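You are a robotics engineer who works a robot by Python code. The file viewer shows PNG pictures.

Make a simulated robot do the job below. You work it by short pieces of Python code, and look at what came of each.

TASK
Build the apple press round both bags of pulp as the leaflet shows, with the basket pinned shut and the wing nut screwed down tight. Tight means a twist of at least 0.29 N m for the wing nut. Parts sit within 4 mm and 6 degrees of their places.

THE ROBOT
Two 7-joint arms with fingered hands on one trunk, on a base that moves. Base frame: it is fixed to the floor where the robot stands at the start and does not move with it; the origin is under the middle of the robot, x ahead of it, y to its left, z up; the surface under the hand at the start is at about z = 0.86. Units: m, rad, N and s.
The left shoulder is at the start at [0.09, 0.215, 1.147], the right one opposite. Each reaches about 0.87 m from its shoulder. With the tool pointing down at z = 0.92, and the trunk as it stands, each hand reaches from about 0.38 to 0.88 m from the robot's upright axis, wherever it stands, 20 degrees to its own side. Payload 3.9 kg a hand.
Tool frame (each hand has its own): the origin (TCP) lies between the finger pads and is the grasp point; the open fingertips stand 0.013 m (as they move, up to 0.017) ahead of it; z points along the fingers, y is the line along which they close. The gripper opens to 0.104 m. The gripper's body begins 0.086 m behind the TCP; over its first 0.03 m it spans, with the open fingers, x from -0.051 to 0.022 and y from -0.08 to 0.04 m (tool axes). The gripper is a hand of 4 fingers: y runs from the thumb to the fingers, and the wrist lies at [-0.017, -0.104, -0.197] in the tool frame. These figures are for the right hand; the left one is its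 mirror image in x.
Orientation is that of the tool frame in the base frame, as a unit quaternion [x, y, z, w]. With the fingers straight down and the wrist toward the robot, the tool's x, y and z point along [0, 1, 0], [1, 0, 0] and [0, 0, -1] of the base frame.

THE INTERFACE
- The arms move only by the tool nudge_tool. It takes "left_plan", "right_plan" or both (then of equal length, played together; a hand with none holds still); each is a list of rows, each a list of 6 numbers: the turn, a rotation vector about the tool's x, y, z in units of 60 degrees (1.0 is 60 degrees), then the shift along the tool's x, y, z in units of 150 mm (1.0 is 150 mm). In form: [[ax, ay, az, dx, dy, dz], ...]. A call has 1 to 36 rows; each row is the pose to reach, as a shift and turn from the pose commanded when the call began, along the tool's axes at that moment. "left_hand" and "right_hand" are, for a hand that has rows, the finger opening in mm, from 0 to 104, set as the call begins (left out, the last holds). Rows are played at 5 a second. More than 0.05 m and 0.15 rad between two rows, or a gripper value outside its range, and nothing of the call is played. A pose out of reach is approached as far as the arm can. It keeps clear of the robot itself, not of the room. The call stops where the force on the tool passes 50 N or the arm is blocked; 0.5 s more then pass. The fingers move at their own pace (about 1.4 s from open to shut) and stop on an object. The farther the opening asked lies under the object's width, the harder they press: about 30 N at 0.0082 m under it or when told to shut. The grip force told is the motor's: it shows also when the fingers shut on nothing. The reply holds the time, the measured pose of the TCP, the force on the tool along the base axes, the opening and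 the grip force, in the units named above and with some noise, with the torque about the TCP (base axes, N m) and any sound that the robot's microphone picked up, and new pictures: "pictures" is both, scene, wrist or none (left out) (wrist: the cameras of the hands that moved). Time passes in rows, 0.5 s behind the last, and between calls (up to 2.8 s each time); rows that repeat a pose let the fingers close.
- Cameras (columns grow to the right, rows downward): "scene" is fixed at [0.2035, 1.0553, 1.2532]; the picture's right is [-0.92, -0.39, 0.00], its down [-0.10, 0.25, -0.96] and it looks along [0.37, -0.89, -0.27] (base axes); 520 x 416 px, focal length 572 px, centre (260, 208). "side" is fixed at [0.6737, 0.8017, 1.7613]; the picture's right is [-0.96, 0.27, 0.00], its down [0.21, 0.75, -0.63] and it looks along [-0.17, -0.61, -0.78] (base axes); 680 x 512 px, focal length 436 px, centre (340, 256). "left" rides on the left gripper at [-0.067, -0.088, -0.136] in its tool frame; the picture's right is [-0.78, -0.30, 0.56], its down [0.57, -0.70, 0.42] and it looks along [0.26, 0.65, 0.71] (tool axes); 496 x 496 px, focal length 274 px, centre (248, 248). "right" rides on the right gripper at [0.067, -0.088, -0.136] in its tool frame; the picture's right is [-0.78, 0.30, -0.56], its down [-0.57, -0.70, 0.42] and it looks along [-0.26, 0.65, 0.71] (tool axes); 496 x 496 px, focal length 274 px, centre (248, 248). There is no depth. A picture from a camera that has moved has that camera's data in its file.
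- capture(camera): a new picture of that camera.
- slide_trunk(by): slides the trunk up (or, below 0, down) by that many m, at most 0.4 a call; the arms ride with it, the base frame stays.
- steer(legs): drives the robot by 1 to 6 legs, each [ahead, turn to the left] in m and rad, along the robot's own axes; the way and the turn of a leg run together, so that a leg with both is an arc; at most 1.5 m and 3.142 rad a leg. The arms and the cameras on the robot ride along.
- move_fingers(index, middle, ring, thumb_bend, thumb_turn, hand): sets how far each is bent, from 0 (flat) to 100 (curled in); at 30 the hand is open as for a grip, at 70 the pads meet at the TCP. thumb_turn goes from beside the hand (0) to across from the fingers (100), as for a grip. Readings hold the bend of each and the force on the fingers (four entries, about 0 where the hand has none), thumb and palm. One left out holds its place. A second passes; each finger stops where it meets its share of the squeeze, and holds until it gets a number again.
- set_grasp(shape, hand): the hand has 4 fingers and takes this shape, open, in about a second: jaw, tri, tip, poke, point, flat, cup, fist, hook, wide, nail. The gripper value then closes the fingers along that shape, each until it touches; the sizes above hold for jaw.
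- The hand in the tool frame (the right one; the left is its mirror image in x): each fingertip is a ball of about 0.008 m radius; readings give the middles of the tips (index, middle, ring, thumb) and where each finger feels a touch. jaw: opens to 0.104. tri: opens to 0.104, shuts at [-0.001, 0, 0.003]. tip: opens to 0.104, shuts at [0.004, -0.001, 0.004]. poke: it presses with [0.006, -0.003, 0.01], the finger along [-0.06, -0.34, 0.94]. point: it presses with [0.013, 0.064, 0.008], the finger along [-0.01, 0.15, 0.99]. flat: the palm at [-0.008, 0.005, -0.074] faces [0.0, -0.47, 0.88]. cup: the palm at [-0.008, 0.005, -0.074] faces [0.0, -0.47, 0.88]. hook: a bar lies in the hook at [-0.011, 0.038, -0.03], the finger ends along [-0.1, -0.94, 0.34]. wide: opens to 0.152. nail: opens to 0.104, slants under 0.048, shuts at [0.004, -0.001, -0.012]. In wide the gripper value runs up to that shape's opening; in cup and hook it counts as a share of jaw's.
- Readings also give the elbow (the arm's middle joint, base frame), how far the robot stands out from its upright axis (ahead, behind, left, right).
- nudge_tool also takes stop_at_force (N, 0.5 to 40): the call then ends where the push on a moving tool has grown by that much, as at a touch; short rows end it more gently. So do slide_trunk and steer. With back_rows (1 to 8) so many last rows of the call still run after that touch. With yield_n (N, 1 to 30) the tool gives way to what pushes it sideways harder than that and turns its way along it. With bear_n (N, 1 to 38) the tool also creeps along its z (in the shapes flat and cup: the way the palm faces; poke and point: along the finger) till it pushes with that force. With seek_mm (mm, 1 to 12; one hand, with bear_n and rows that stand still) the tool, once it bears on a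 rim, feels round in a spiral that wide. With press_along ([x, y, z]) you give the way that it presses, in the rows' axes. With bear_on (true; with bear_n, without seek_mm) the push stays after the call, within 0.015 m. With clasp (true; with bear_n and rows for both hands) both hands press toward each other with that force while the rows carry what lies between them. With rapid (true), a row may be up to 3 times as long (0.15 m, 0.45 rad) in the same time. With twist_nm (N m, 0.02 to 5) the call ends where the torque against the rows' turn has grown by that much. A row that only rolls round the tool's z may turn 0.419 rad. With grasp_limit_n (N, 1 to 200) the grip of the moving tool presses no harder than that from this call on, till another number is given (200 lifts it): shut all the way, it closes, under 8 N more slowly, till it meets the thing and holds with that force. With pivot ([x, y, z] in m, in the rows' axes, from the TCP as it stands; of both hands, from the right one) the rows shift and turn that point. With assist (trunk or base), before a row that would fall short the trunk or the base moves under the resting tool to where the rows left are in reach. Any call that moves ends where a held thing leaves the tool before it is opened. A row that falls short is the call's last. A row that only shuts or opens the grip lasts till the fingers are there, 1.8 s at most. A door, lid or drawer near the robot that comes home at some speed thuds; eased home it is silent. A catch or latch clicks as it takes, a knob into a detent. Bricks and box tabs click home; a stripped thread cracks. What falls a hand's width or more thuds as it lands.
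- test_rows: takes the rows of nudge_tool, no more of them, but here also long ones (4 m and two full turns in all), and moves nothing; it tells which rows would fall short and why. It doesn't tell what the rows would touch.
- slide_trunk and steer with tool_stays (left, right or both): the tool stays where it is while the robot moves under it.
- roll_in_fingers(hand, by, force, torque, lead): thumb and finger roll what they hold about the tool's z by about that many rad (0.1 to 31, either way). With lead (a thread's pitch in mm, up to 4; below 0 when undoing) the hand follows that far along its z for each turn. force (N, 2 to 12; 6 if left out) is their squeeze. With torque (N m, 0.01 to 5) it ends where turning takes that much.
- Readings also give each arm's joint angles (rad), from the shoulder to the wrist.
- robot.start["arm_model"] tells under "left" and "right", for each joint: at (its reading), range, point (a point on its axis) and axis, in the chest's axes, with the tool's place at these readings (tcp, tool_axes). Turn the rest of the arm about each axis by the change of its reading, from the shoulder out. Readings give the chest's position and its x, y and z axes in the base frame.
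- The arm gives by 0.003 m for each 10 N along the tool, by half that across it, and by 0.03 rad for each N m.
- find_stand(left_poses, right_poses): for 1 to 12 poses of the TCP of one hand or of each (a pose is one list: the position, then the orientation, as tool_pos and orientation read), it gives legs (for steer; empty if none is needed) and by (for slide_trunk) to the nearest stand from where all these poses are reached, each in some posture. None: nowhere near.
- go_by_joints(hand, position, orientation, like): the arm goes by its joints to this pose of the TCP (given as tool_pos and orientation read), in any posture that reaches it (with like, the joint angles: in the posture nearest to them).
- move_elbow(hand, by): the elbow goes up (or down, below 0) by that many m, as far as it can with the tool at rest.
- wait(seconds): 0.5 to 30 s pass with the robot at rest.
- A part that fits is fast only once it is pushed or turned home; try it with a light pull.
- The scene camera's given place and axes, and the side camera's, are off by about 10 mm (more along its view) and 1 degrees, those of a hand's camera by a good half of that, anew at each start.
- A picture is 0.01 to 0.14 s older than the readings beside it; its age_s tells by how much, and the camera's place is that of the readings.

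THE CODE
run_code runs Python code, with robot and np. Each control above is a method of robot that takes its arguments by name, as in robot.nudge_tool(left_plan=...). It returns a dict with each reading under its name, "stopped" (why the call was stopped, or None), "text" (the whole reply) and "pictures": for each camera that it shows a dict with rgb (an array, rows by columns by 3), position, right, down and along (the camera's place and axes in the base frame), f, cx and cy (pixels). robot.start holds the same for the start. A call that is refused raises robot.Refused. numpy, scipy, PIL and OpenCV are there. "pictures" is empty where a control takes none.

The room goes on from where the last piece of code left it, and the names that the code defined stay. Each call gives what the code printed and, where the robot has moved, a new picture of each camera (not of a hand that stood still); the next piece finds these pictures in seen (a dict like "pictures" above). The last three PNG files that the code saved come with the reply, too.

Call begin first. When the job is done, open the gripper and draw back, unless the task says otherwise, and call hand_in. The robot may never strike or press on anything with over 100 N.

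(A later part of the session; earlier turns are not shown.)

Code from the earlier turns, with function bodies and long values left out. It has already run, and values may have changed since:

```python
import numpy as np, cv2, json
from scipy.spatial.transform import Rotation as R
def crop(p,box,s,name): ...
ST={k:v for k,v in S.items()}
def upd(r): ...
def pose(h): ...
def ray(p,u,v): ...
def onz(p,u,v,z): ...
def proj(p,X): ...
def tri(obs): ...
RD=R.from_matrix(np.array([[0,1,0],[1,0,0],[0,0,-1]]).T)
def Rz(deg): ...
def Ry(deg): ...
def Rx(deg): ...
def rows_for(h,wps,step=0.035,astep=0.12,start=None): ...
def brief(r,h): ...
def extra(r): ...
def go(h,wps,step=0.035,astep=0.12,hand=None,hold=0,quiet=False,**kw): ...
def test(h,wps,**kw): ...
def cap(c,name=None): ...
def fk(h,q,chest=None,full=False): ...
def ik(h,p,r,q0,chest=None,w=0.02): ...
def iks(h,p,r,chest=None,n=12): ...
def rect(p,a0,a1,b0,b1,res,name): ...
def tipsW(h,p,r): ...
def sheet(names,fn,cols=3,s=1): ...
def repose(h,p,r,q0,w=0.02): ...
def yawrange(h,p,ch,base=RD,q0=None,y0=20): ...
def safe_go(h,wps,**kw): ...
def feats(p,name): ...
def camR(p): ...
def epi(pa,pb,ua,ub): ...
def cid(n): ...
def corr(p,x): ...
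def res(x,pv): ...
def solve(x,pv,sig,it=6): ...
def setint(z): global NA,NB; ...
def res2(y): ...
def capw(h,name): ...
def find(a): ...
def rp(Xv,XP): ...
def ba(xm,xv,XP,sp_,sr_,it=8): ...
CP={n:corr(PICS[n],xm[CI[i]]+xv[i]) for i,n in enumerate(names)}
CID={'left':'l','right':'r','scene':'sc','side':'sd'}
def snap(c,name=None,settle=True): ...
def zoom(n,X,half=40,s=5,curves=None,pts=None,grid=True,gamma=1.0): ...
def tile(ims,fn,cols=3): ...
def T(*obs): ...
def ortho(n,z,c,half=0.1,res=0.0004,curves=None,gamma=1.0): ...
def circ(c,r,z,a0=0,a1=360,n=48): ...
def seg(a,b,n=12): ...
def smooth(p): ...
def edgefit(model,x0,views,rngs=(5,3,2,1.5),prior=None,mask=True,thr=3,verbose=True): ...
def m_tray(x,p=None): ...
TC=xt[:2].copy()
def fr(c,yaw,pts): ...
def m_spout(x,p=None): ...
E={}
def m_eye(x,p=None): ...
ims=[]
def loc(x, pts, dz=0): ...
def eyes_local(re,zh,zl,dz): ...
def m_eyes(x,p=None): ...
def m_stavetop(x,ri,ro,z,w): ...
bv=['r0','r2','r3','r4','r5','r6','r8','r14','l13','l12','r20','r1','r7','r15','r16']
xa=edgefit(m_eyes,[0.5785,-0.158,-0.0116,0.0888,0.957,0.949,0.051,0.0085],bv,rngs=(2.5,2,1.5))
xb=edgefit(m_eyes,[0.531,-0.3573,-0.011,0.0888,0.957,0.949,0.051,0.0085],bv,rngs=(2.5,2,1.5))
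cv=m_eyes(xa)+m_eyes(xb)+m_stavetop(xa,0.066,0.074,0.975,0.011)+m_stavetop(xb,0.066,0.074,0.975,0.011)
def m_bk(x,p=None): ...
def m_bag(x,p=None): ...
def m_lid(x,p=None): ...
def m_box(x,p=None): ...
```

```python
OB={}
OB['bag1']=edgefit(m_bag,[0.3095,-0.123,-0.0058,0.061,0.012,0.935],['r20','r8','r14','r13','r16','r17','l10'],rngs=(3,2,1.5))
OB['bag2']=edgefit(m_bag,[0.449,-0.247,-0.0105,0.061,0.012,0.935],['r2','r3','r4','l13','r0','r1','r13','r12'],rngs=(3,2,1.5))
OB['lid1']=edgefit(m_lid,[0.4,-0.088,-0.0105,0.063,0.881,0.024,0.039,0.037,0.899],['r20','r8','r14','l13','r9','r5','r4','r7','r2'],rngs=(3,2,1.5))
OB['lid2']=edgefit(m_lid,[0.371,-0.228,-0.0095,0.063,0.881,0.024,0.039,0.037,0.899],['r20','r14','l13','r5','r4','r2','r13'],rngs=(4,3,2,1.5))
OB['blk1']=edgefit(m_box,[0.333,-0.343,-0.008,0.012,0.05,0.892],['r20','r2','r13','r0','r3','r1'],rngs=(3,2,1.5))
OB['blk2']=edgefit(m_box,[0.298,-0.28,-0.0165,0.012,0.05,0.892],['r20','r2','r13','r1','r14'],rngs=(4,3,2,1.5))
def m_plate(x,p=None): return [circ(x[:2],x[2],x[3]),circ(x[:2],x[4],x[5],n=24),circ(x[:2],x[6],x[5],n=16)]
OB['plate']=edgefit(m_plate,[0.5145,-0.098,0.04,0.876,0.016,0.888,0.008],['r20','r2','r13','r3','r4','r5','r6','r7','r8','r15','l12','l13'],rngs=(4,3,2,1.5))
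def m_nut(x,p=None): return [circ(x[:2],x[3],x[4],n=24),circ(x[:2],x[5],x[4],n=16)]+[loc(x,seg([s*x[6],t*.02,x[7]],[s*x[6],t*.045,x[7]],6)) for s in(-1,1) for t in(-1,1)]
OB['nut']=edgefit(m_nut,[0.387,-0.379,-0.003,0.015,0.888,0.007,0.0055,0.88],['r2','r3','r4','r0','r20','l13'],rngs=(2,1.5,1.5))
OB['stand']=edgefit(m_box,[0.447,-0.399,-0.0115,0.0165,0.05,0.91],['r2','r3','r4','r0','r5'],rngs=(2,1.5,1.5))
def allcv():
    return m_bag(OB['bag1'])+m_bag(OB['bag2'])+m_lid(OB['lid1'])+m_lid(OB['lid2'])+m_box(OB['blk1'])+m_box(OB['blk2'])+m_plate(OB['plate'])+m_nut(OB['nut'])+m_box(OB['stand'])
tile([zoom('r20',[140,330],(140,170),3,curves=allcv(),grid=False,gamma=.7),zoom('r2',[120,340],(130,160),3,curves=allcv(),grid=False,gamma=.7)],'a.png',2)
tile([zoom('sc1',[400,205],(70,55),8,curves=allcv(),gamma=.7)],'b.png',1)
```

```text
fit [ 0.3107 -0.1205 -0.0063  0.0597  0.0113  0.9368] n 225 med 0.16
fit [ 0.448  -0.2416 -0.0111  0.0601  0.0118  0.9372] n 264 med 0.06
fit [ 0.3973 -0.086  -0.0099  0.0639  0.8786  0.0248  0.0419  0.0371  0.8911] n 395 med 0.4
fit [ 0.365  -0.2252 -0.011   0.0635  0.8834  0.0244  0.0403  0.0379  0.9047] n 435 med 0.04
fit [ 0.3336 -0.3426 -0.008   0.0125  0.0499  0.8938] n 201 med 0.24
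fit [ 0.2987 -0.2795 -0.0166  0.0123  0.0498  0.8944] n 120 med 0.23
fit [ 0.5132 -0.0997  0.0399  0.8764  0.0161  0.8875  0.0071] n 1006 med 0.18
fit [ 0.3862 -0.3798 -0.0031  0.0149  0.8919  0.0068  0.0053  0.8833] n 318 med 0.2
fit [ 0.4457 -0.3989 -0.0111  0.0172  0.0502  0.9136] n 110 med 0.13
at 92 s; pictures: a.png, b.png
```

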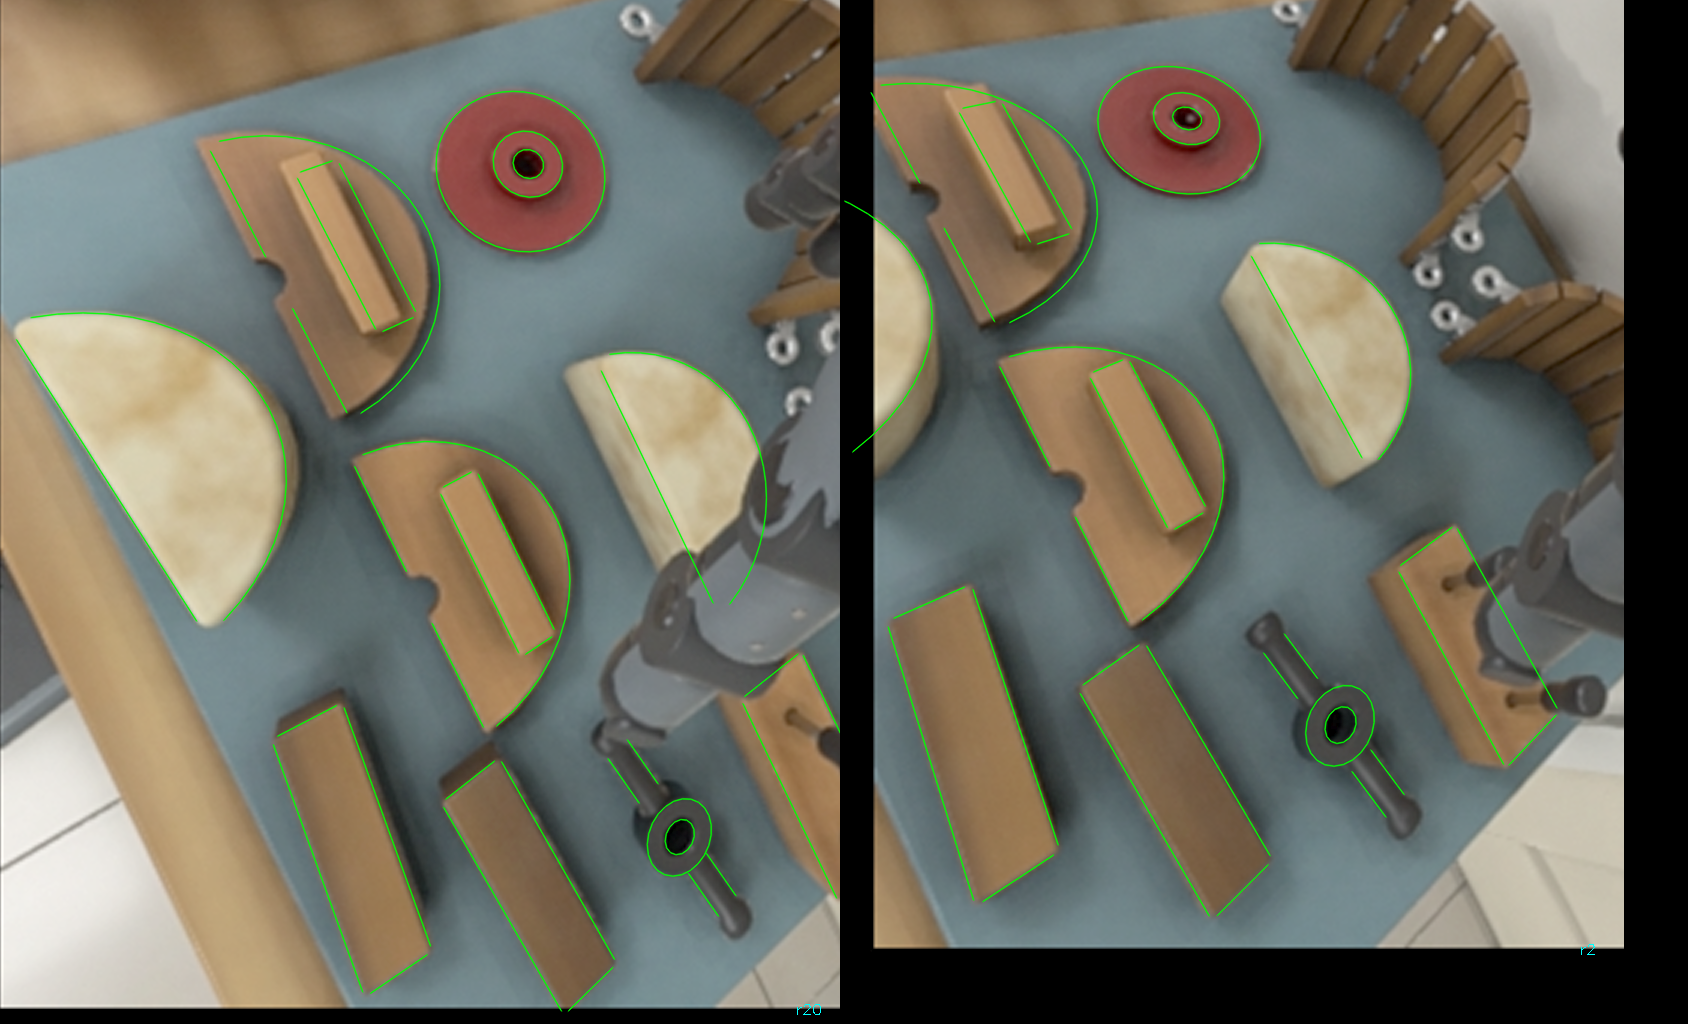

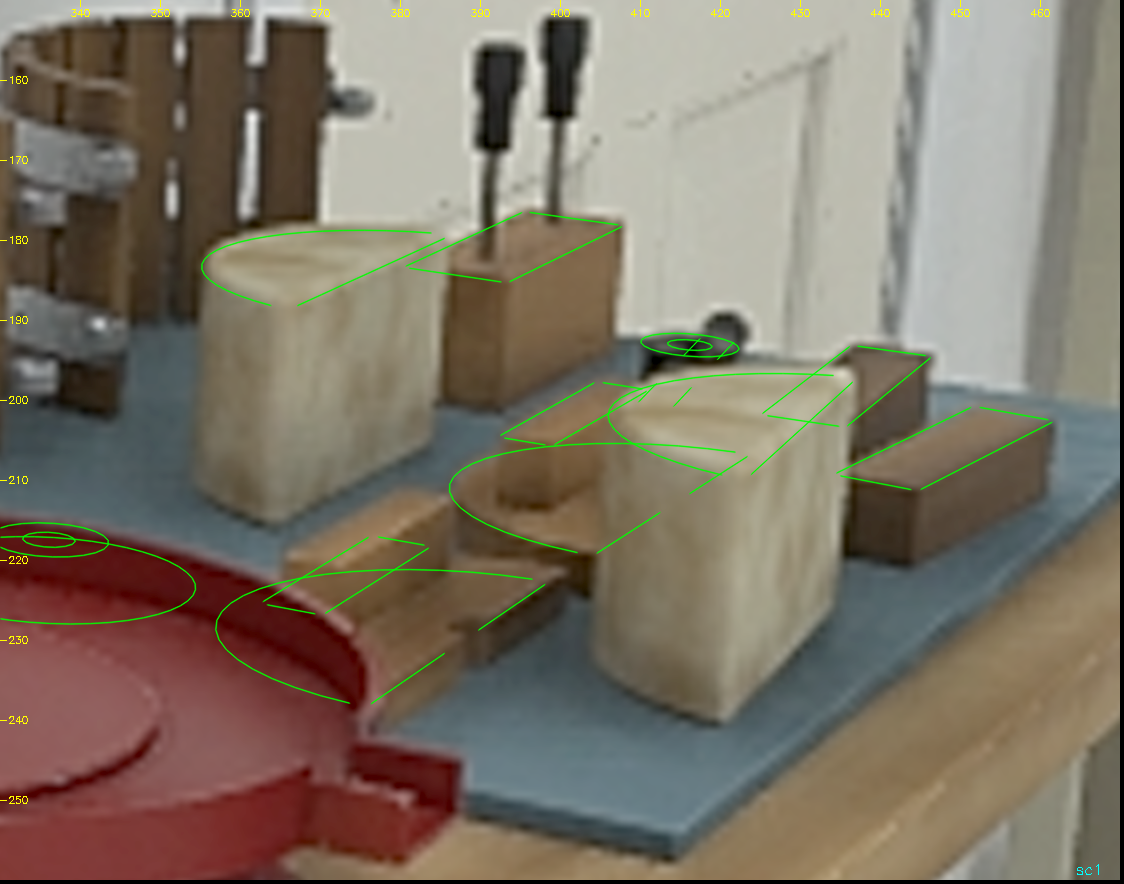

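```python
x_=OB['lid2'].copy(); x_[:3]=[0.3935,-0.0865,-0.011]
OB['lid1']=edgefit(m_lid,x_,['r20','r8','r14','l13','r9','r5','r4','r7','r2'],rngs=(3,2,1.5),prior=[1,1,1]+[1e-4]*6)
def toolview(p,pz,axis,res=0.0005,tips=None,off=0.0):
    P,Q=pz
    a=np.arange(-0.12,0.10,res); b=np.arange(-0.16,0.03,res); A,B=np.meshgrid(a,b)
    L=np.stack([np.full_like(A,off),A,B],-1) if axis=='x' else np.stack([A,np.full_like(A,off),B],-1)
    uv=proj(p,P+Q.apply(L.reshape(-1,3))).reshape(A.shape+(2,)).astype(np.float32)
    im=cv2.remap(p['rgb'],uv[...,0]-.5,uv[...,1]-.5,cv2.INTER_CUBIC); im=np.ascontiguousarray((255*(im/255.)**.7).astype(np.uint8))
    ov=im.copy()
    for t in np.arange(-0.12,0.1,0.02):
        u=int(round((t+0.12)/res)); cv2.line(ov,(u,0),(u,im.shape[0]),(0,120,255),1); cv2.putText(im,'%d'%round(t*1000),(u-8,10),0,0.33,(255,0,0),1)
    for t in np.arange(-0.16,0.03,0.02):
        v=int(round((t+0.16)/res)); cv2.line(ov,(0,v),(im.shape[1],v),(0,120,255),1); cv2.putText(im,'%d'%round(t*1000),(2,v+3),0,0.33,(255,0,0),1)
    im=cv2.addWeighted(im,.7,ov,.3,0)
    if tips is not None:
        for t in tips: cv2.circle(im,(int((t[1 if axis=='x' else 0]+0.12)/res),int((t[2]+0.16)/res)),int(0.008/res),(0,255,0),1)
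    return im
def grip(h,w,n=1,**kw):
    r=upd(robot.nudge_tool(**{h+'_plan':[[0]*6]*n,h+'_hand':w},**kw)); return r
ims=[]
cfg=[('jaw',48),('jaw',10),('tri',25),('tip',16)]
for ax,yaw in (('x',22),('y',-68)):
    r=safe_go('left',[([0.38,0.62,1.08],Rz(yaw)*RD)])
    for sh,w in cfg:
        upd(robot.set_grasp(shape=sh,hand='left')); grip('left',w); p=snap('scene'); print(sh,w,ST['left_fingertips'],ST['left_bend'])
        ims.append(toolview(p,pose('left'),ax,tips=ST['left_fingertips']))
tile(ims,'a.png',4)
```

```text
fit [ 0.3931 -0.0831 -0.0109  0.0635  0.8834  0.0243  0.0399  0.0378  0.905 ] n 631 med 0.05
left t=93.3 pos [0.3807 0.62   1.0817] ypr [22.  -0.5 -0.3] F [-0.2, -0.1, -0.1] T [-0.02, -0.01, -0.02] w 0.1039 g 0.0 stopped: None
   > left joints allow a turn about the tool's z of: [3.142, -2.094]
jaw 48 [[-0.0099, 0.0306, 0.0046], [0.0108, 0.0323, 0.0035], [0.032, 0.0322, 0.0003], [0.0001, -0.0324, 0.0022]] [52.0, 51.0, 51.0, 52.0, 100.0]
jaw 10 [[-0.0072, 0.0073, 0.0016], [0.0105, 0.0099, 0.0031], [0.0313, 0.0127, 0.0007], [-0.0008, -0.0066, -0.0004]] [71.0, 70.0, 66.0, 65.0, 100.0]
tri 25 [[-0.0091, 0.0188, 0.003], [0.0105, 0.0184, 0.0026], [0.0302, -0.0067, -0.0541], [-0.0001, -0.0194, 0.0021]] [62.0, 62.0, 95.0, 59.0, 100.0]
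tip 16 [[-0.0079, 0.0135, 0.004], [0.011, -0.0027, -0.0455], [0.0302, -0.0067, -0.0541], [-0.0005, -0.0168, 0.003]] [65.0, 93.0, 95.0, 65.0, 100.0]
left t=110.3 pos [0.3811 0.6193 1.0798] ypr [-68.   -0.2  -0. ] F [0.6, -0.4, 0.6] T [0.0, 0.03, 0.0] w 0.014 g 0.0 stopped: None
   > left joints allow a turn about the tool's z of: [1.571, -1.222]
jaw 48 [[-0.0101, 0.031, 0.0049], [0.0112, 0.032, 0.0045], [0.0314, 0.0334, 0.0014], [0.0007, -0.0319, 0.0031]] [52.0, 52.0, 51.0, 52.0, 100.0]
jaw 10 [[-0.008, 0.0132, 0.0051], [0.0112, 0.0137, 0.005], [0.0313, 0.0126, 0.0011], [-0.0002, -0.0138, 0.0026]] [66.0, 66.0, 66.0, 67.0, 100.0]
tri 25 [[-0.009, 0.0198, 0.0049], [0.0105, 0.0208, 0.0038], [0.03, -0.0066, -0.0544], [0.0006, -0.021, 0.0031]] [60.0, 60.0, 95.0, 61.0, 100.0]
tip 16 [[-0.0077, 0.0143, 0.0037], [0.0111, -0.0035, -0.0461], [0.03, -0.0066, -0.0544], [-0.0003, -0.0183, 0.0027]] [64.0, 93.0, 95.0, 64.0, 100.0]
at 123 s; pictures: scene, left, side, a.png
```

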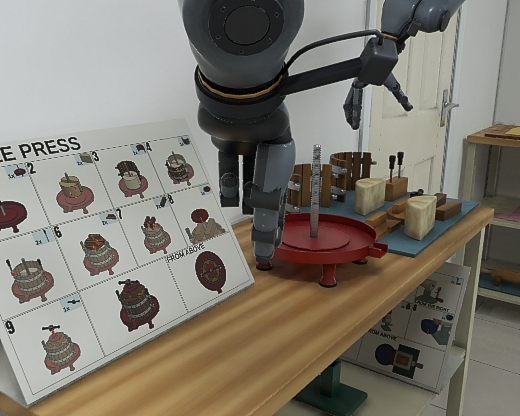

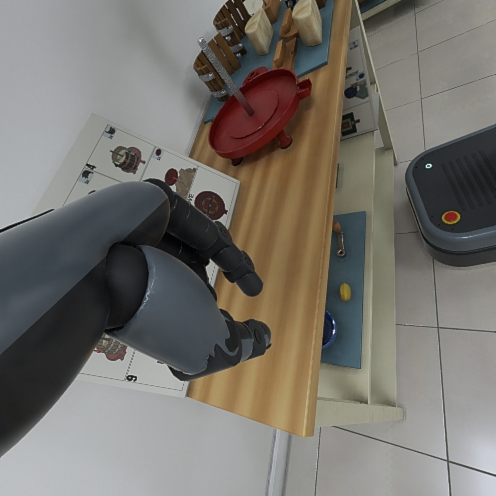

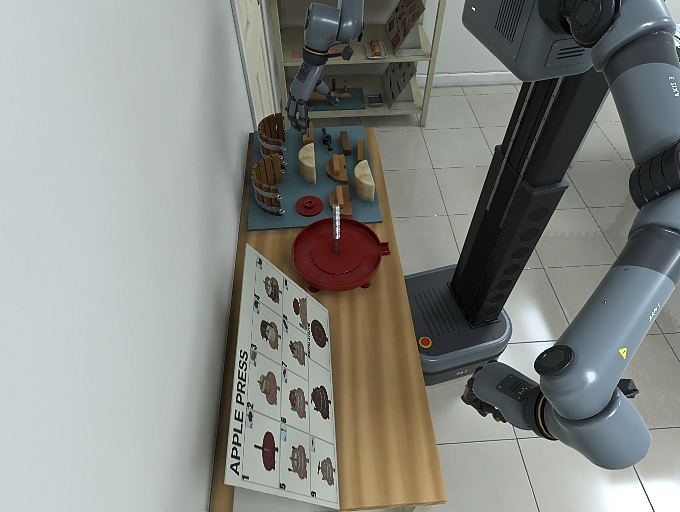

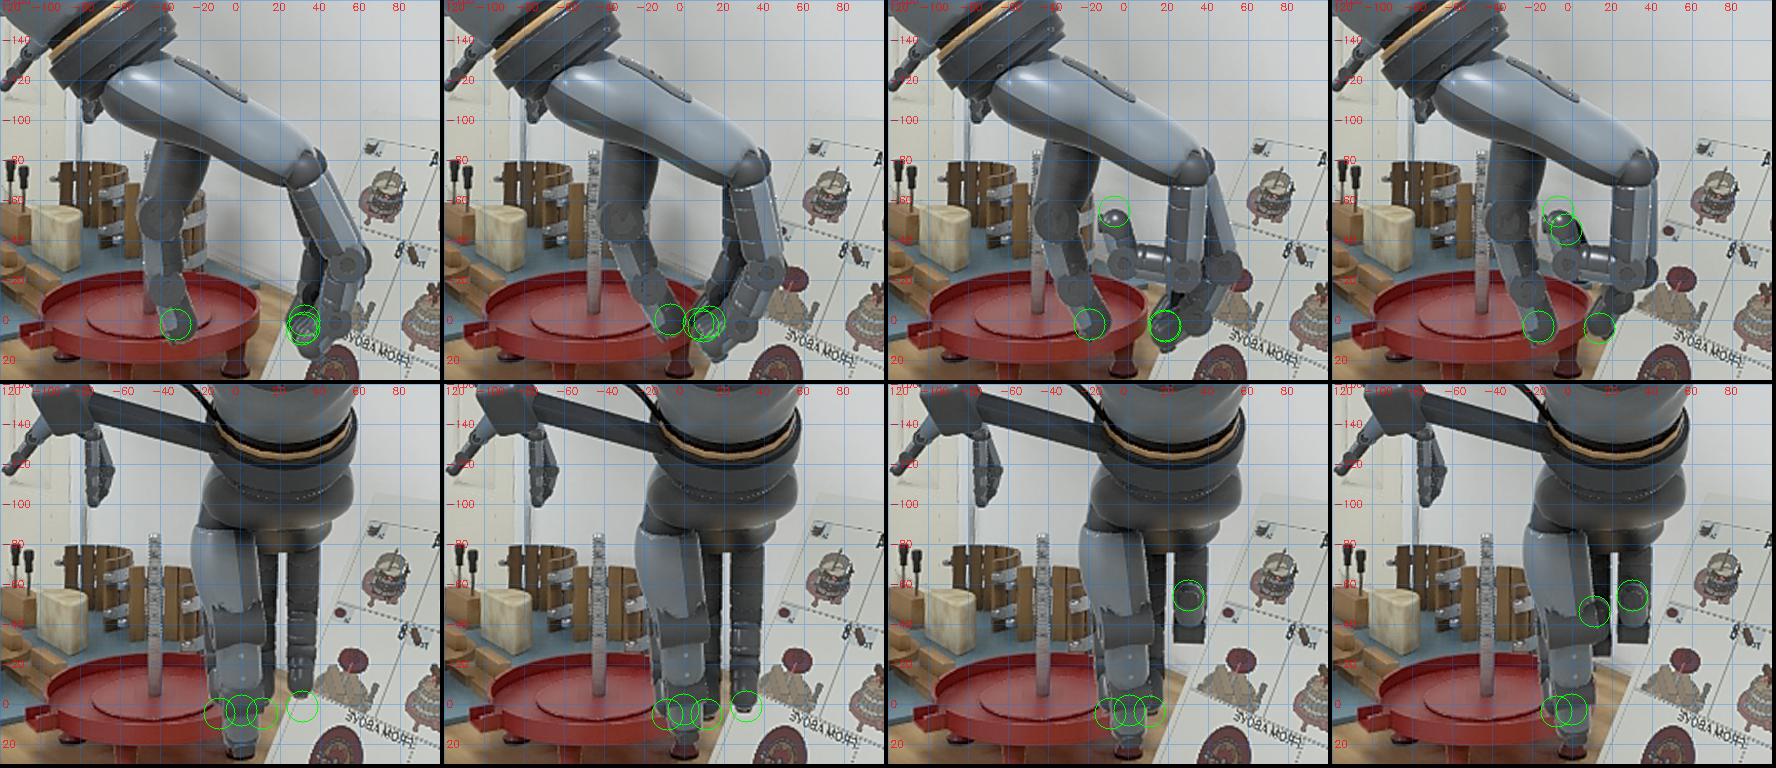

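```python
upd(robot.set_grasp(shape='jaw',hand='left'))
r=safe_go('left',[([0.40,0.46,1.10],Rz(-55)*RD)])
TY=-9.4
def gp(c,yaw,lp,z,ryaw=0,roll=0,pitch=0):
    P=fr(c,yaw,[lp[0],lp[1],z])[0]
    return P,Rz(yaw+ryaw)*RD*Ry(roll)*Rx(pitch)
def up(pz,dz,dx=0,dy=0): return (pz[0]+np.array([dx,dy,dz]),pz[1])
b=OB['bag1']
pk=gp(b[:2],b[2]*1000,[0.033,0.0285],0.925,180,10)
pl=gp(TC,TY+180,[0.033,0.0285],0.925+0.914-0.869,180,10)
print(pk[0],pl[0])
def long_test(h,wps):
    p0,r0=pose(h); rows=rows_for(h,wps,0.15,0.5)
    t=robot.test_rows(**{h+'_plan':rows})['text']; print(len(rows),t.split('\n')[0])
path=[([0.40,-0.13,1.08],Rz(60)*RD),([0.36,-0.10,1.04],Rz(130)*RD),up(pk,0.08),pk]
long_test('right',path)
long_test('right',path+[up(pk,0.1),([0.38,-0.07,1.05],Rz(90)*RD*Ry(10)),up(pl,0.05,-0.05,-0.1),up(pl,0.03,-0.03),pl])
```

```text
left t=126.2 pos [0.3998 0.4618 1.0997] ypr [-55.1   0.2  -0.2] F [0.6, 0.1, -0.8] T [-0.02, -0.01, 0.0] w 0.0946 g 0.1 stopped: None
   > left joints allow a turn about the tool's z of: [2.618, -5.061]
[ 0.3467 -0.0959  0.925 ] [0.455  0.1004 0.97  ]
8 every row is in reach
18 every row is in reach
at 128 s; pictures: scene, left, side
```

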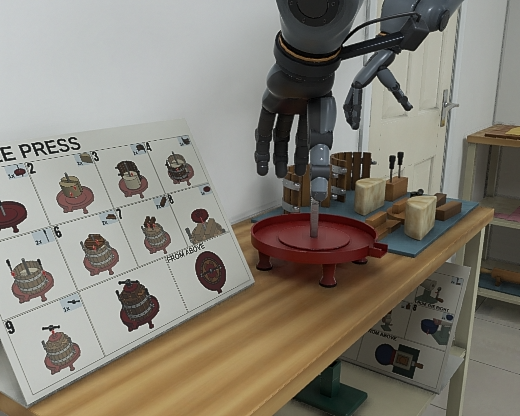

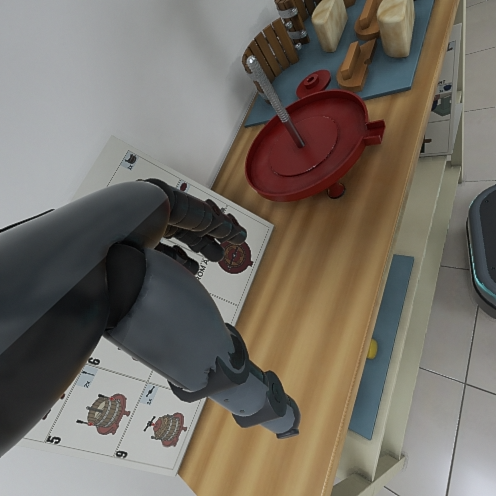

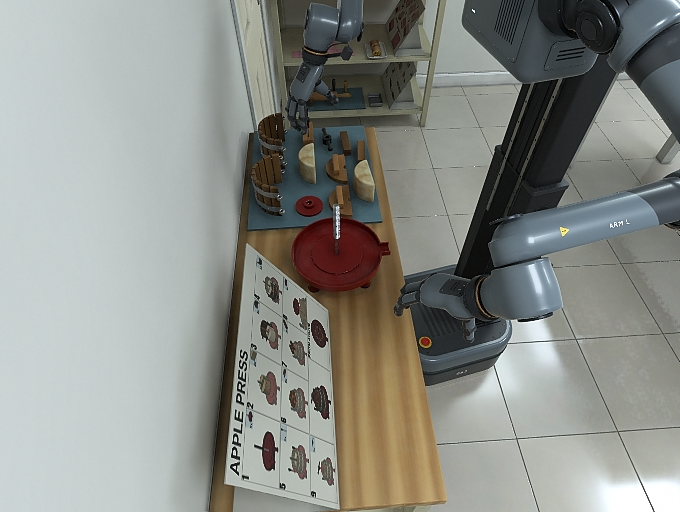

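```python
r=safe_go('left',[([0.30,0.40,1.07],Rz(-35)*RD)])
upd(robot.set_grasp(shape='tri',hand='right'))
r=safe_go('right',[([0.40,-0.13,1.08],Rz(60)*RD),([0.36,-0.10,1.04],Rz(130)*RD),up(pk,0.06)],hand=68)
print(ST['right_joint angles'],ST['right_fingertips'])
def tipcv(h):
    P,Q=pose(h); return P+Q.apply(np.array(ST[h+'_fingertips']))
p=snap('right','r21'); s=snap('scene','sc2'); l=snap('left','l24')
tile([zoom('r21',[248,248],248,1.5,curves=allcv(),pts=tipcv('right'),grid=False),zoom('sc2',[420,180],90,4,curves=m_bag(OB['bag1']),pts=tipcv('right'),grid=False)],'a.png',2)
```

```text
left t=131.4 pos [0.3014 0.3967 1.0703] ypr [-35.    0.    0.4] F [-0.1, 0.2, 0.4] T [-0.02, -0.02, 0.04] w 0.0946 g 0.1 stopped: None
   > left joints allow a turn about the tool's z of: [3.316, -1.745]
right t=139.1 pos [ 0.3483 -0.0948  0.9873] ypr [173.7   0.1  10. ] F [-0.3, -0.1, 0.4] T [0.02, -0.01, -0.02] w 0.0687 g 0.0 stopped: None
   > right joints allow a turn about the tool's z of: [4.189, -2.443]
[1.473, 0.45, -2.318, 1.37, -0.695, 1.045, 0.787] [[0.0101, 0.0426, 0.0038], [-0.0109, 0.0411, 0.0041], [-0.0305, -0.0069, -0.0539], [-0.0002, -0.043, 0.0033]]
at 143 s; pictures: scene, right, left, side, a.png
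```

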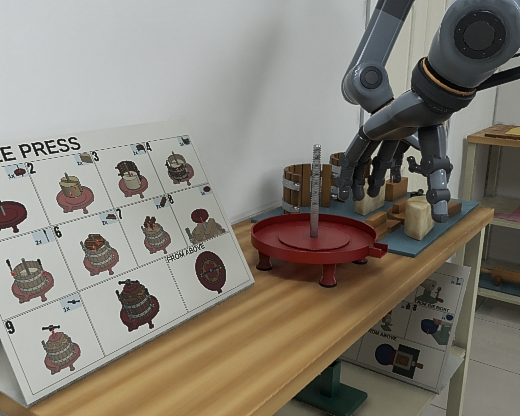

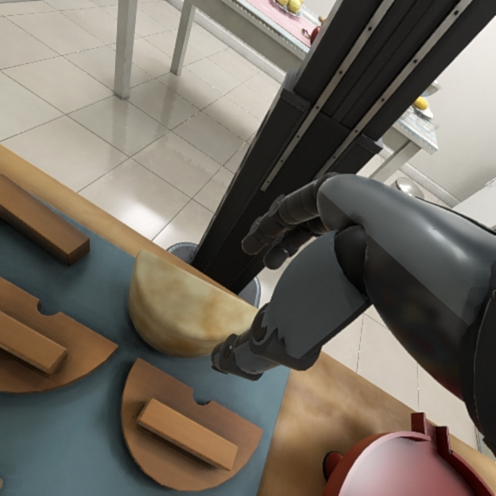

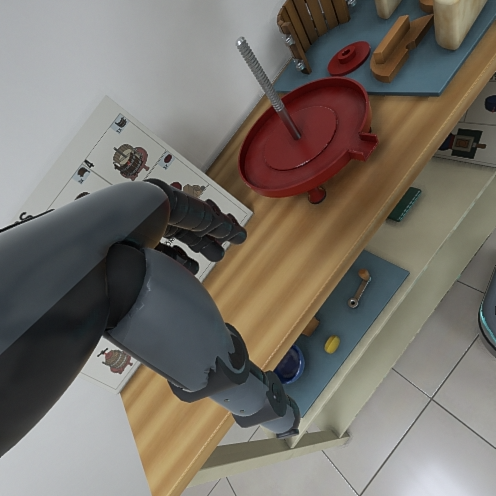

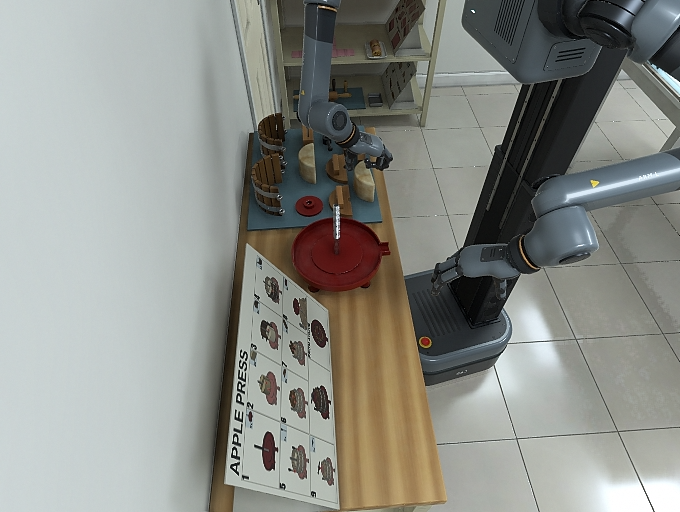

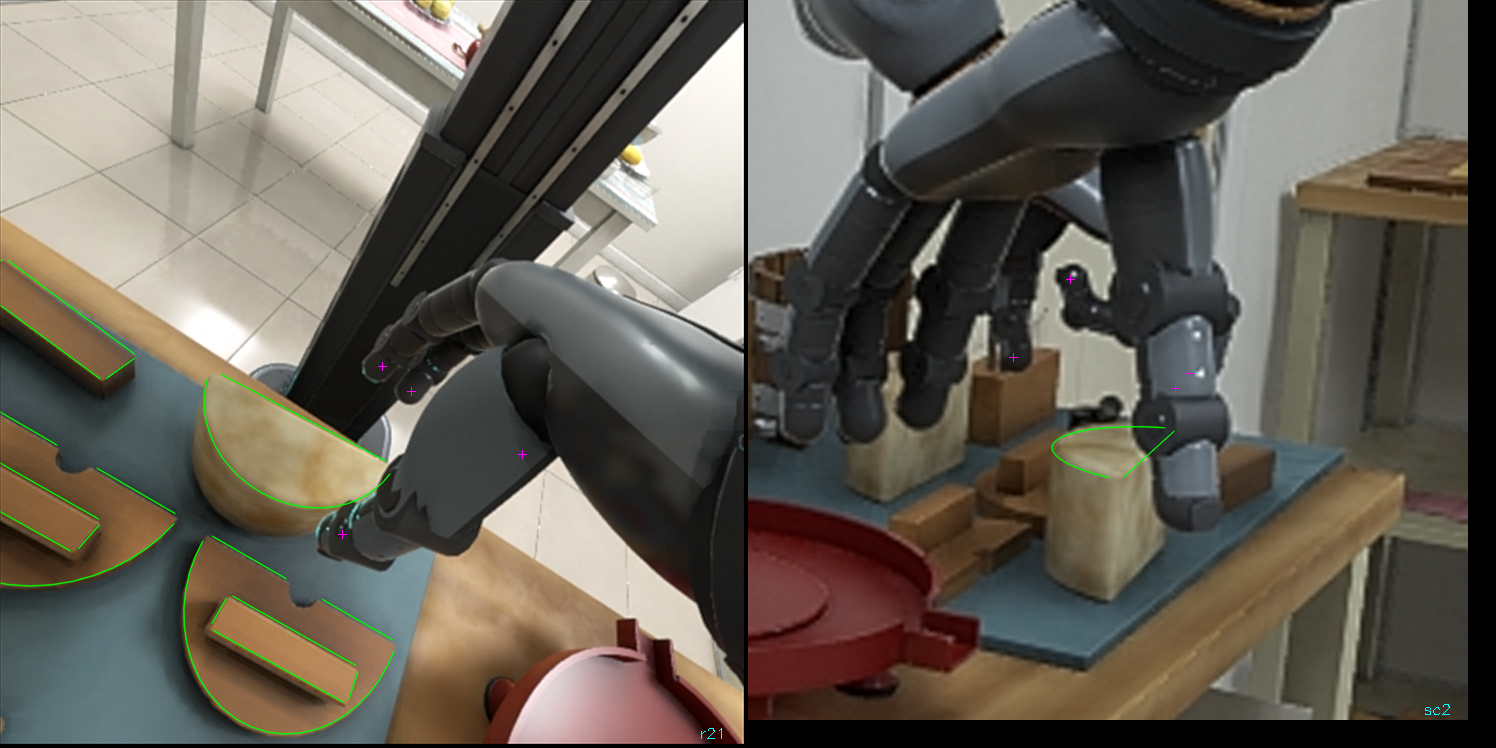

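```python
LV=([0.42,0.42,1.18],Rz(-55)*RD)
r=safe_go('left',[LV],quiet=True)
def fine(h,pz,tol=0.0006,n=2,**kw):
    for i in range(n):
        P,Q=pose(h)
        if np.linalg.norm(P-pz[0])<tol and (Q*pz[1].inv()).magnitude()<0.006: break
        r=go(h,[pz],quiet=True,**kw)
        if r['stopped']: print(r['stopped']);break
    P,Q=pose(h); print('err mm',np.round((P-pz[0])*1000,1),np.round(np.degrees((Q*pz[1].inv()).as_rotvec()),1))
def fing(h):
    print('  w',ST[h+'_width'],'g',ST[h+'_grasp_force'],'ff',ST[h+'_finger forces'],'tips',ST[h+'_fingertips'],'F',ST[h+'_ft_force'],'T',ST[h+'_ft_torque'])
r=go('right',[pk],step=0.01,stop_at_force=6)
fine('right',pk)
r=grip('right',0,grasp_limit_n=15); brief(r,'right'); extra(r); fing('right')
print(r['text'])
```

```text
right t=150.8 pos [ 0.3464 -0.097   0.9237] ypr [173.9   0.1  10. ] F [0.0, -0.6, 0.4] T [0.0, -0.03, -0.02] w 0.0687 g 0.0 stopped: None
   > right joints allow a turn about the tool's z of: [4.363, -2.443]
err mm [-0.9 -1.3  0.2] [ 0.4  0.6 -0.2]
right t=155.2 pos [ 0.3463 -0.0971  0.9251] ypr [173.5  -0.5   9.7] F [-0.4, 0.5, -0.3] T [-0.01, -0.03, 0.03] w 0.0351 g 14.9 stopped: None
   > right joints allow a turn about the tool's z of: [4.363, -2.618]
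  w 0.0351 g 14.9 ff [8.0, 6.8, 0.1, 0.1, 13.9, 0.0] tips [[0.0087, 0.0241, 0.0032], [-0.0108, 0.0235, 0.0037], [-0.0296, -0.0071, -0.0583], [-0.0003, -0.0278, 0.0028]] F [-0.4, 0.5, -0.3] T [-0.01, -0.03, 0.03]
time: 155.2
left_tool_pos: [0.4202, 0.4228, 1.1805]
left_orientation: [0.953, 0.302, -0.001, 0.0]
left_ft_force: [-0.6, -0.5, 0.5]
left_mean force: [-0.05, -0.2, -0.03]
left_ft_torque: [0.02, 0.03, -0.02]
left_width: 0.0946
left_grasp_force: 0.1
left_shape: jaw
left_bend: [31.0, 30.0, 30.0, 35.0, 98.0]
left_finger forces: [0.1, 0.1, 0.1, 0.0, 0.0, 0.0]
left_fingertips: [[-0.012, 0.0592, 0.0034], [0.0112, 0.0589, 0.0037], [0.0346, 0.0605, 0.0009], [0.0005, -0.0598, 0.0008]]
left_joint angles: [-0.443, 1.295, 0.339, 2.002, 1.805, -1.127, -0.866]
left_elbow: [0.0205, 0.5022, 1.4095]
right_tool_pos: [0.3463, -0.0971, 0.9251]
right_orientation: [-0.664, 0.743, -0.053, -0.066]
right_ft_force: [-0.4, 0.5, -0.3]
right_mean force: [-0.11, 0.0, 0.15]
right_ft_torque: [-0.01, -0.03, 0.03]
right_width: 0.0351
right_grasp_force: 14.9
right_shape: tri
right_bend: [57.0, 58.0, 98.0, 56.0, 100.0]
right_finger forces: [8.0, 6.8, 0.1, 0.1, 13.9, 0.0]
right_fingertips: [[0.0087, 0.0241, 0.0032], [-0.0108, 0.0235, 0.0037], [-0.0296, -0.0071, -0.0583], [-0.0003, -0.0278, 0.0028]]
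right_touch: [[0.0091, 0.0192, 0.004], [-0.011, 0.0194, 0.004], -, [0.0016, -0.0216, 0.003]]
right_joint angles: [1.244, 0.38, -2.225, 1.117, -0.813, 1.103, 0.754]
right_elbow: [0.3588, -0.2508, 1.3831]
right joints allow a turn about the tool's z of: [4.363, -2.618]
trunk travel left (down, up): [-0.925, 0.015]
robot x, y, heading: [-0.002, -0.0031, -0.001]
stands out: [0.539, 0.235, 0.568, 0.327]
chest position: [0.0007, 0.0008, 1.4747]
chest axes: [[1.0, 0.0, -0.0003], [0.0, 1.0, -0.0002], [0.0003, 0.0002, 1.0]]
at 156 s; pictures: scene, right, left, side
```

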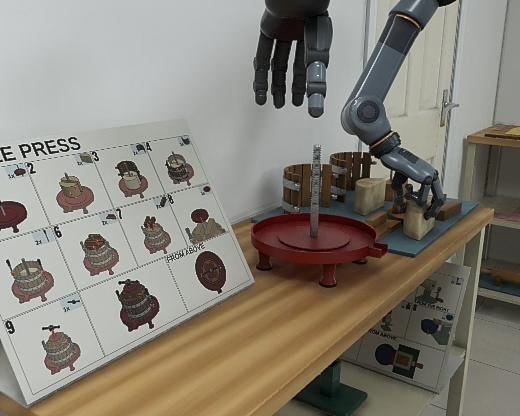

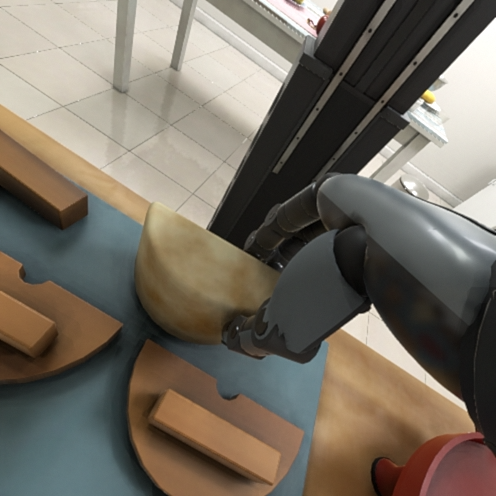

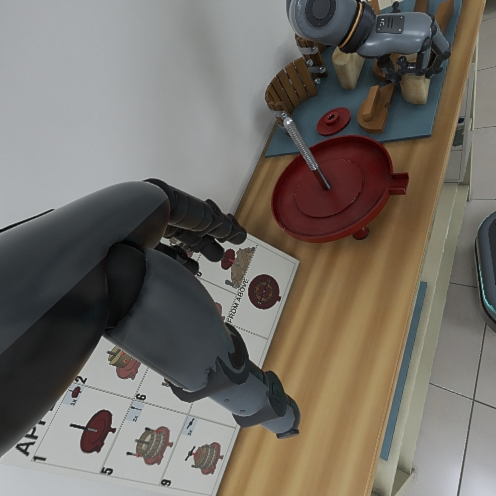

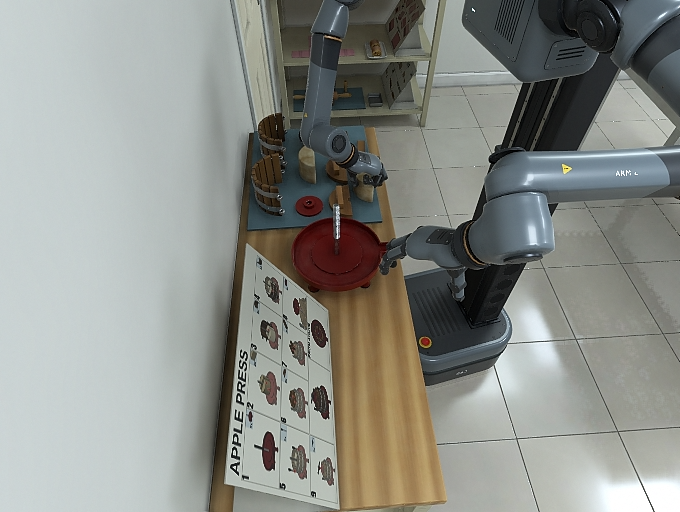

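```python
def P6(x): return np.array(x[:3]),R.from_rotvec(x[3:6])
def mul(a,b): return a[0]+a[1].apply(b[0]),a[1]*b[1]
def inv(a): return -a[1].inv().apply(a[0]),a[1].inv()
def ap(a,X): return a[0]+a[1].apply(X)
def flat(c,yaw,z): return np.array([c[0],c[1],z]),Rz(yaw)
def show(a,lab=''):
    print(lab,np.round(a[0],4),'ypr',np.round(a[1].as_euler('ZYX',degrees=True),1))
ZM=0.869
def c_bag(cam):
    Rr,d,H=0.06,0.0118,0.068; a=np.degrees(np.arccos(d/Rr)); h=np.sqrt(Rr**2-d**2)
    out=[]
    for i in range(6):
        a0=-a+6+(2*a-12)*i/6; a1=a0+(2*a-12)/6; am=np.radians((a0+a1)/2); n=np.array([np.cos(am),np.sin(am),0])
        vis=(cam-n*Rr)@n>0.02
        out.append(circ([0,0],Rr-0.0003,H-(0 if not vis else 0.001),a0,a1,5)); out.append(circ([0,0],Rr-0.0005,0.001,a0,a1,5) if vis else None)
    out.append(seg([d,-h+.008,H],[d,h-.008,H],14)); out.append(seg([d+.0005,-h+.008,0.001],[d+.0005,h-.008,0.001],14) if cam[0]<d-0.02 else None)
    # upright silhouettes
    ang=np.radians(np.linspace(-a+6,a-6,60)); pts=np.c_[Rr*np.cos(ang),Rr*np.sin(ang)]
    ca=np.radians(np.linspace(0,360,24)); 
    for s in(-1,1): pts=np.vstack([pts,np.c_[d+0.004+0.004*np.cos(ca),s*np.sqrt((Rr-.004)**2-(d+.004)**2)+0.004*np.sin(ca)]])
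    v=pts-cam[:2]; v0=np.array([0.03,0])-cam[:2]; th=np.arctan2(v0[0]*v[:,1]-v0[1]*v[:,0],v@v0)
    for j in (th.argmin(),th.argmax()): out.append(seg([*pts[j],0.006],[*pts[j],H-0.006],12))
    return out
def posed(cf,a,p):
    cam=ap(inv(a),np.array(p['position']))
    return [None if c is None else ap(a,c) for c in cf(cam)]
def fitpose(cf,a0,views,rngs=(4,2.5,1.5),prior=(.004,.004,.004,.08,.08,.08),ctr=(0,0,0),held=None,**kw):
    ctr=np.array(ctr,float)
    def mk(x):
        r=R.from_rotvec(x[3:]); return mul(a0,(x[:3]+ctr-r.apply(ctr),r))
    def model(x,p):
        a=mk(x)
        if held: a=mul(p[held],a)
        return posed(cf,a,p)
    x=edgefit(model,np.zeros(6),views,rngs=rngs,prior=prior,**kw)
    return mk(x)
def ov(n,cf,a,half=80,s=3,ctr=(0,0,0.03),**kw):
    return zoom(n,ap(a,np.array(ctr,float)),half,s,curves=[c for c in posed(cf,a,CP[n]) if c is not None],gamma=.7,**kw)
def snaps(tag,cams=('right','left','scene','side')):
    upd(robot.wait(seconds=0.5)); out=[]
    for c in cams:
        n=CID[c]+'_'+tag; p=snap(c,n,False); p['right_t']=pose('right'); p['left_t']=pose('left'); out.append(n)
    return out
b=OB['bag1']; A0=flat(b[:2],b[2]*1000,ZM); G=mul(inv(pose('right')),A0)
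r=go('right',[up(pk,0.03)],step=0.008); fing('right')
vs=snaps('b1')
A=fitpose(c_bag,mul(pose('right'),G),vs[:3],ctr=(0.03,0.028,0.056)); show(mul(pose('right'),G),'exp'); show(A,'fit')
tile([ov(vs[0],c_bag,A,100,3),ov(vs[1],c_bag,A,40,7),ov(vs[2],c_bag,A,40,7)],'a.png')
```

```text
right t=159.0 pos [ 0.3467 -0.0961  0.9559] ypr [173.5   0.1  10.2] F [-0.3, 0.1, -2.6] T [0.03, -0.02, -0.04] w 0.0345 g 14.6 stopped: None
   > right joints allow a turn about the tool's z of: [4.189, -2.618]
  w 0.0345 g 14.6 ff [7.6, 7.2, 0.1, 0.0, 13.3, 0.1] tips [[0.009, 0.0248, 0.004], [-0.0108, 0.0235, 0.0037], [-0.0297, -0.0038, -0.0647], [0.0016, -0.028, 0.0025]] F [-0.3, 0.1, -2.6] T [0.03, -0.02, -0.04]
fit [-0.0008 -0.0009  0.0024  0.0982 -0.0444 -0.0116] n 219 med 0.36
exp [ 0.3117 -0.1201  0.8996] ypr [-6.4 -0.6 -0.5]
fit [ 0.3137 -0.1152  0.8982] ypr [-7.1 -3.1  5.1]
at 163 s; pictures: scene, right, side, a.png
```

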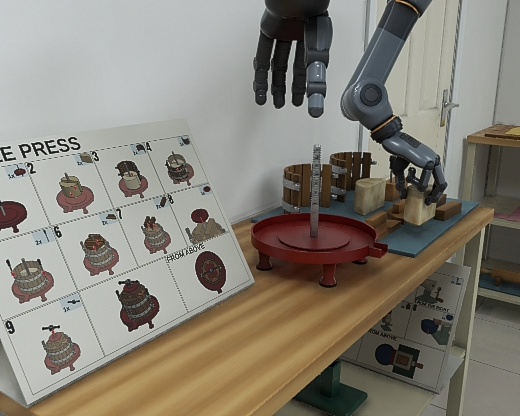

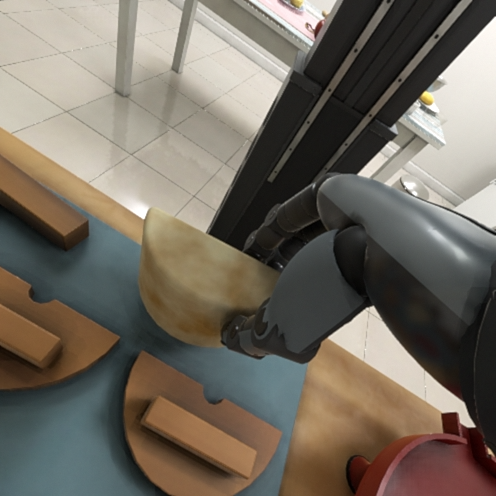

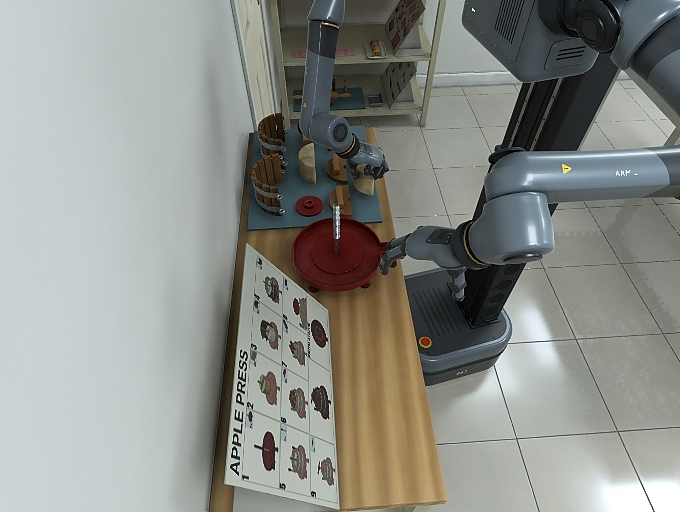

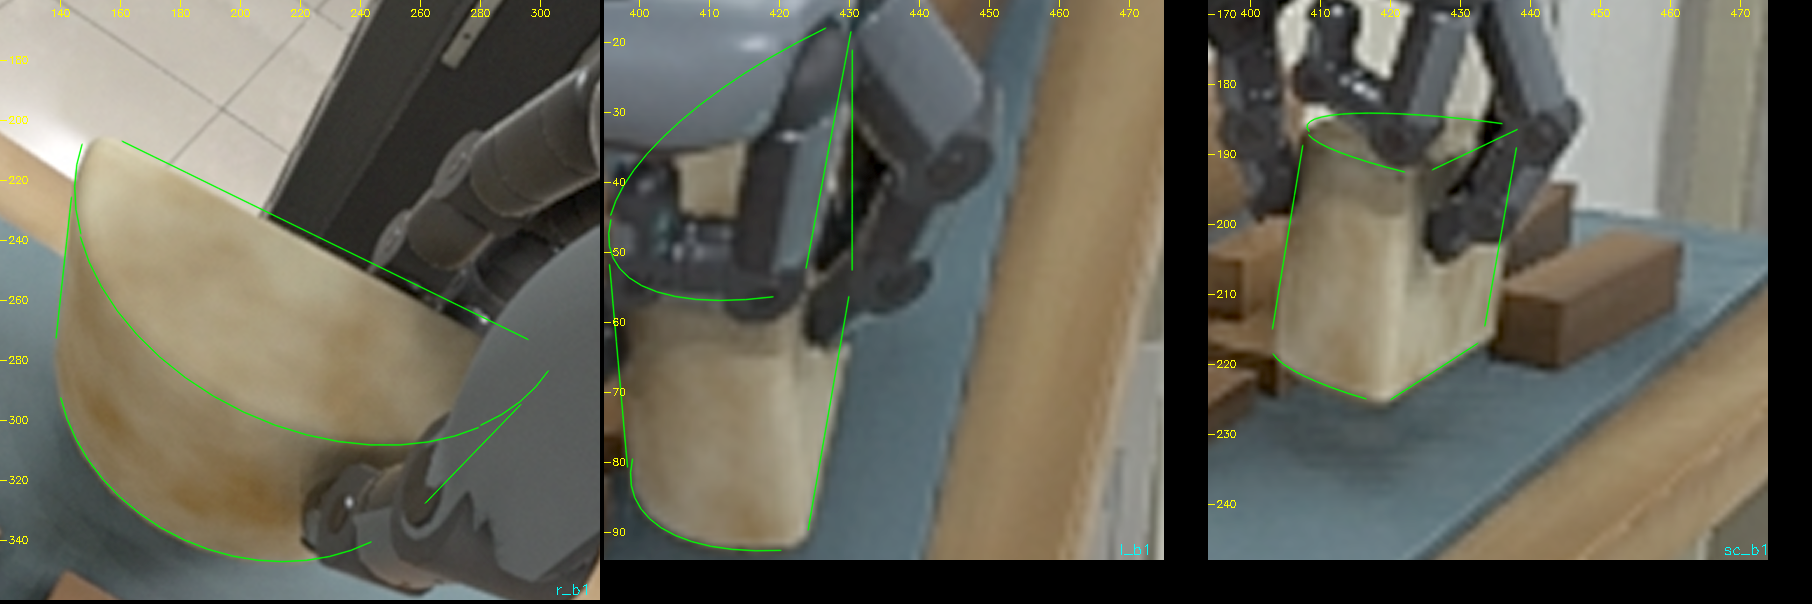

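```python
r=grip('right',0,grasp_limit_n=22); fing('right')
r=go('right',[up(pk,0.1)],step=0.015)
r=safe_go('right',[([0.38,-0.07,1.04],Rz(90)*RD*Ry(12)),(up(pl,0.06,-0.05,-0.06)[0],pl[1]*Ry(5))],astep=0.1); fing('right')
print(ST['right_joint angles'])
G=mul(inv(CP[vs[0]]['right_t']),A)
vs=snaps('b2')
A=fitpose(c_bag,mul(pose('right'),G),vs,ctr=(0.03,0.028,0.056)); show(mul(pose('right'),G),'exp'); show(A,'fit')
tile([ov(vs[0],c_bag,A,100,3),ov(vs[1],c_bag,A,50,6),ov(vs[2],c_bag,A,50,6),ov(vs[3],c_bag,A,50,6)],'a.png',2)
```

```text
w 0.0326 g 22.1 ff [10.3, 9.4, 0.0, 0.1, 17.9, 0.1] tips [[0.01, 0.0237, 0.004], [-0.0109, 0.023, 0.0034], [-0.0297, -0.0038, -0.0647], [-0.0005, -0.0274, 0.0031]] F [-0.4, -0.4, -3.2] T [0.09, 0.02, -0.01]
right t=167.4 pos [ 0.3475 -0.0948  1.0248] ypr [173.5   0.2  10.3] F [-0.1, 0.2, -3.2] T [0.06, -0.02, 0.01] w 0.0319 g 21.9 stopped: None
   > right joints allow a turn about the tool's z of: [4.014, -3.84]
right t=175.5 pos [0.4039 0.0409 1.0304] ypr [-9.3  0.5 15. ] F [-0.7, -0.5, -2.2] T [-0.03, -0.01, -0.01] w 0.0312 g 21.7 stopped: None
   > right joints allow a turn about the tool's z of: [1.396, -6.283]
  w 0.0312 g 21.7 ff [10.5, 8.5, 0.1, 0.1, 17.6, 0.0] tips [[0.01, 0.0237, 0.004], [-0.0109, 0.023, 0.0034], [-0.0297, -0.0038, -0.0647], [-0.0004, -0.0268, 0.0027]] F [-0.7, -0.5, -2.2] T [-0.03, -0.01, -0.01]
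[1.014, 0.623, -1.899, 2.023, 0.065, -1.307, 2.395]
fit [ 0.0035 -0.0006 -0.0021  0.0708  0.0412 -0.0564] n 322 med 0.23
exp [0.4383 0.063  0.9748] ypr [170.4  -3.4   0.3]
fit [0.4375 0.0579 0.9723] ypr [167.3  -0.9   4.5]
at 180 s; pictures: scene, right, side, a.png
```

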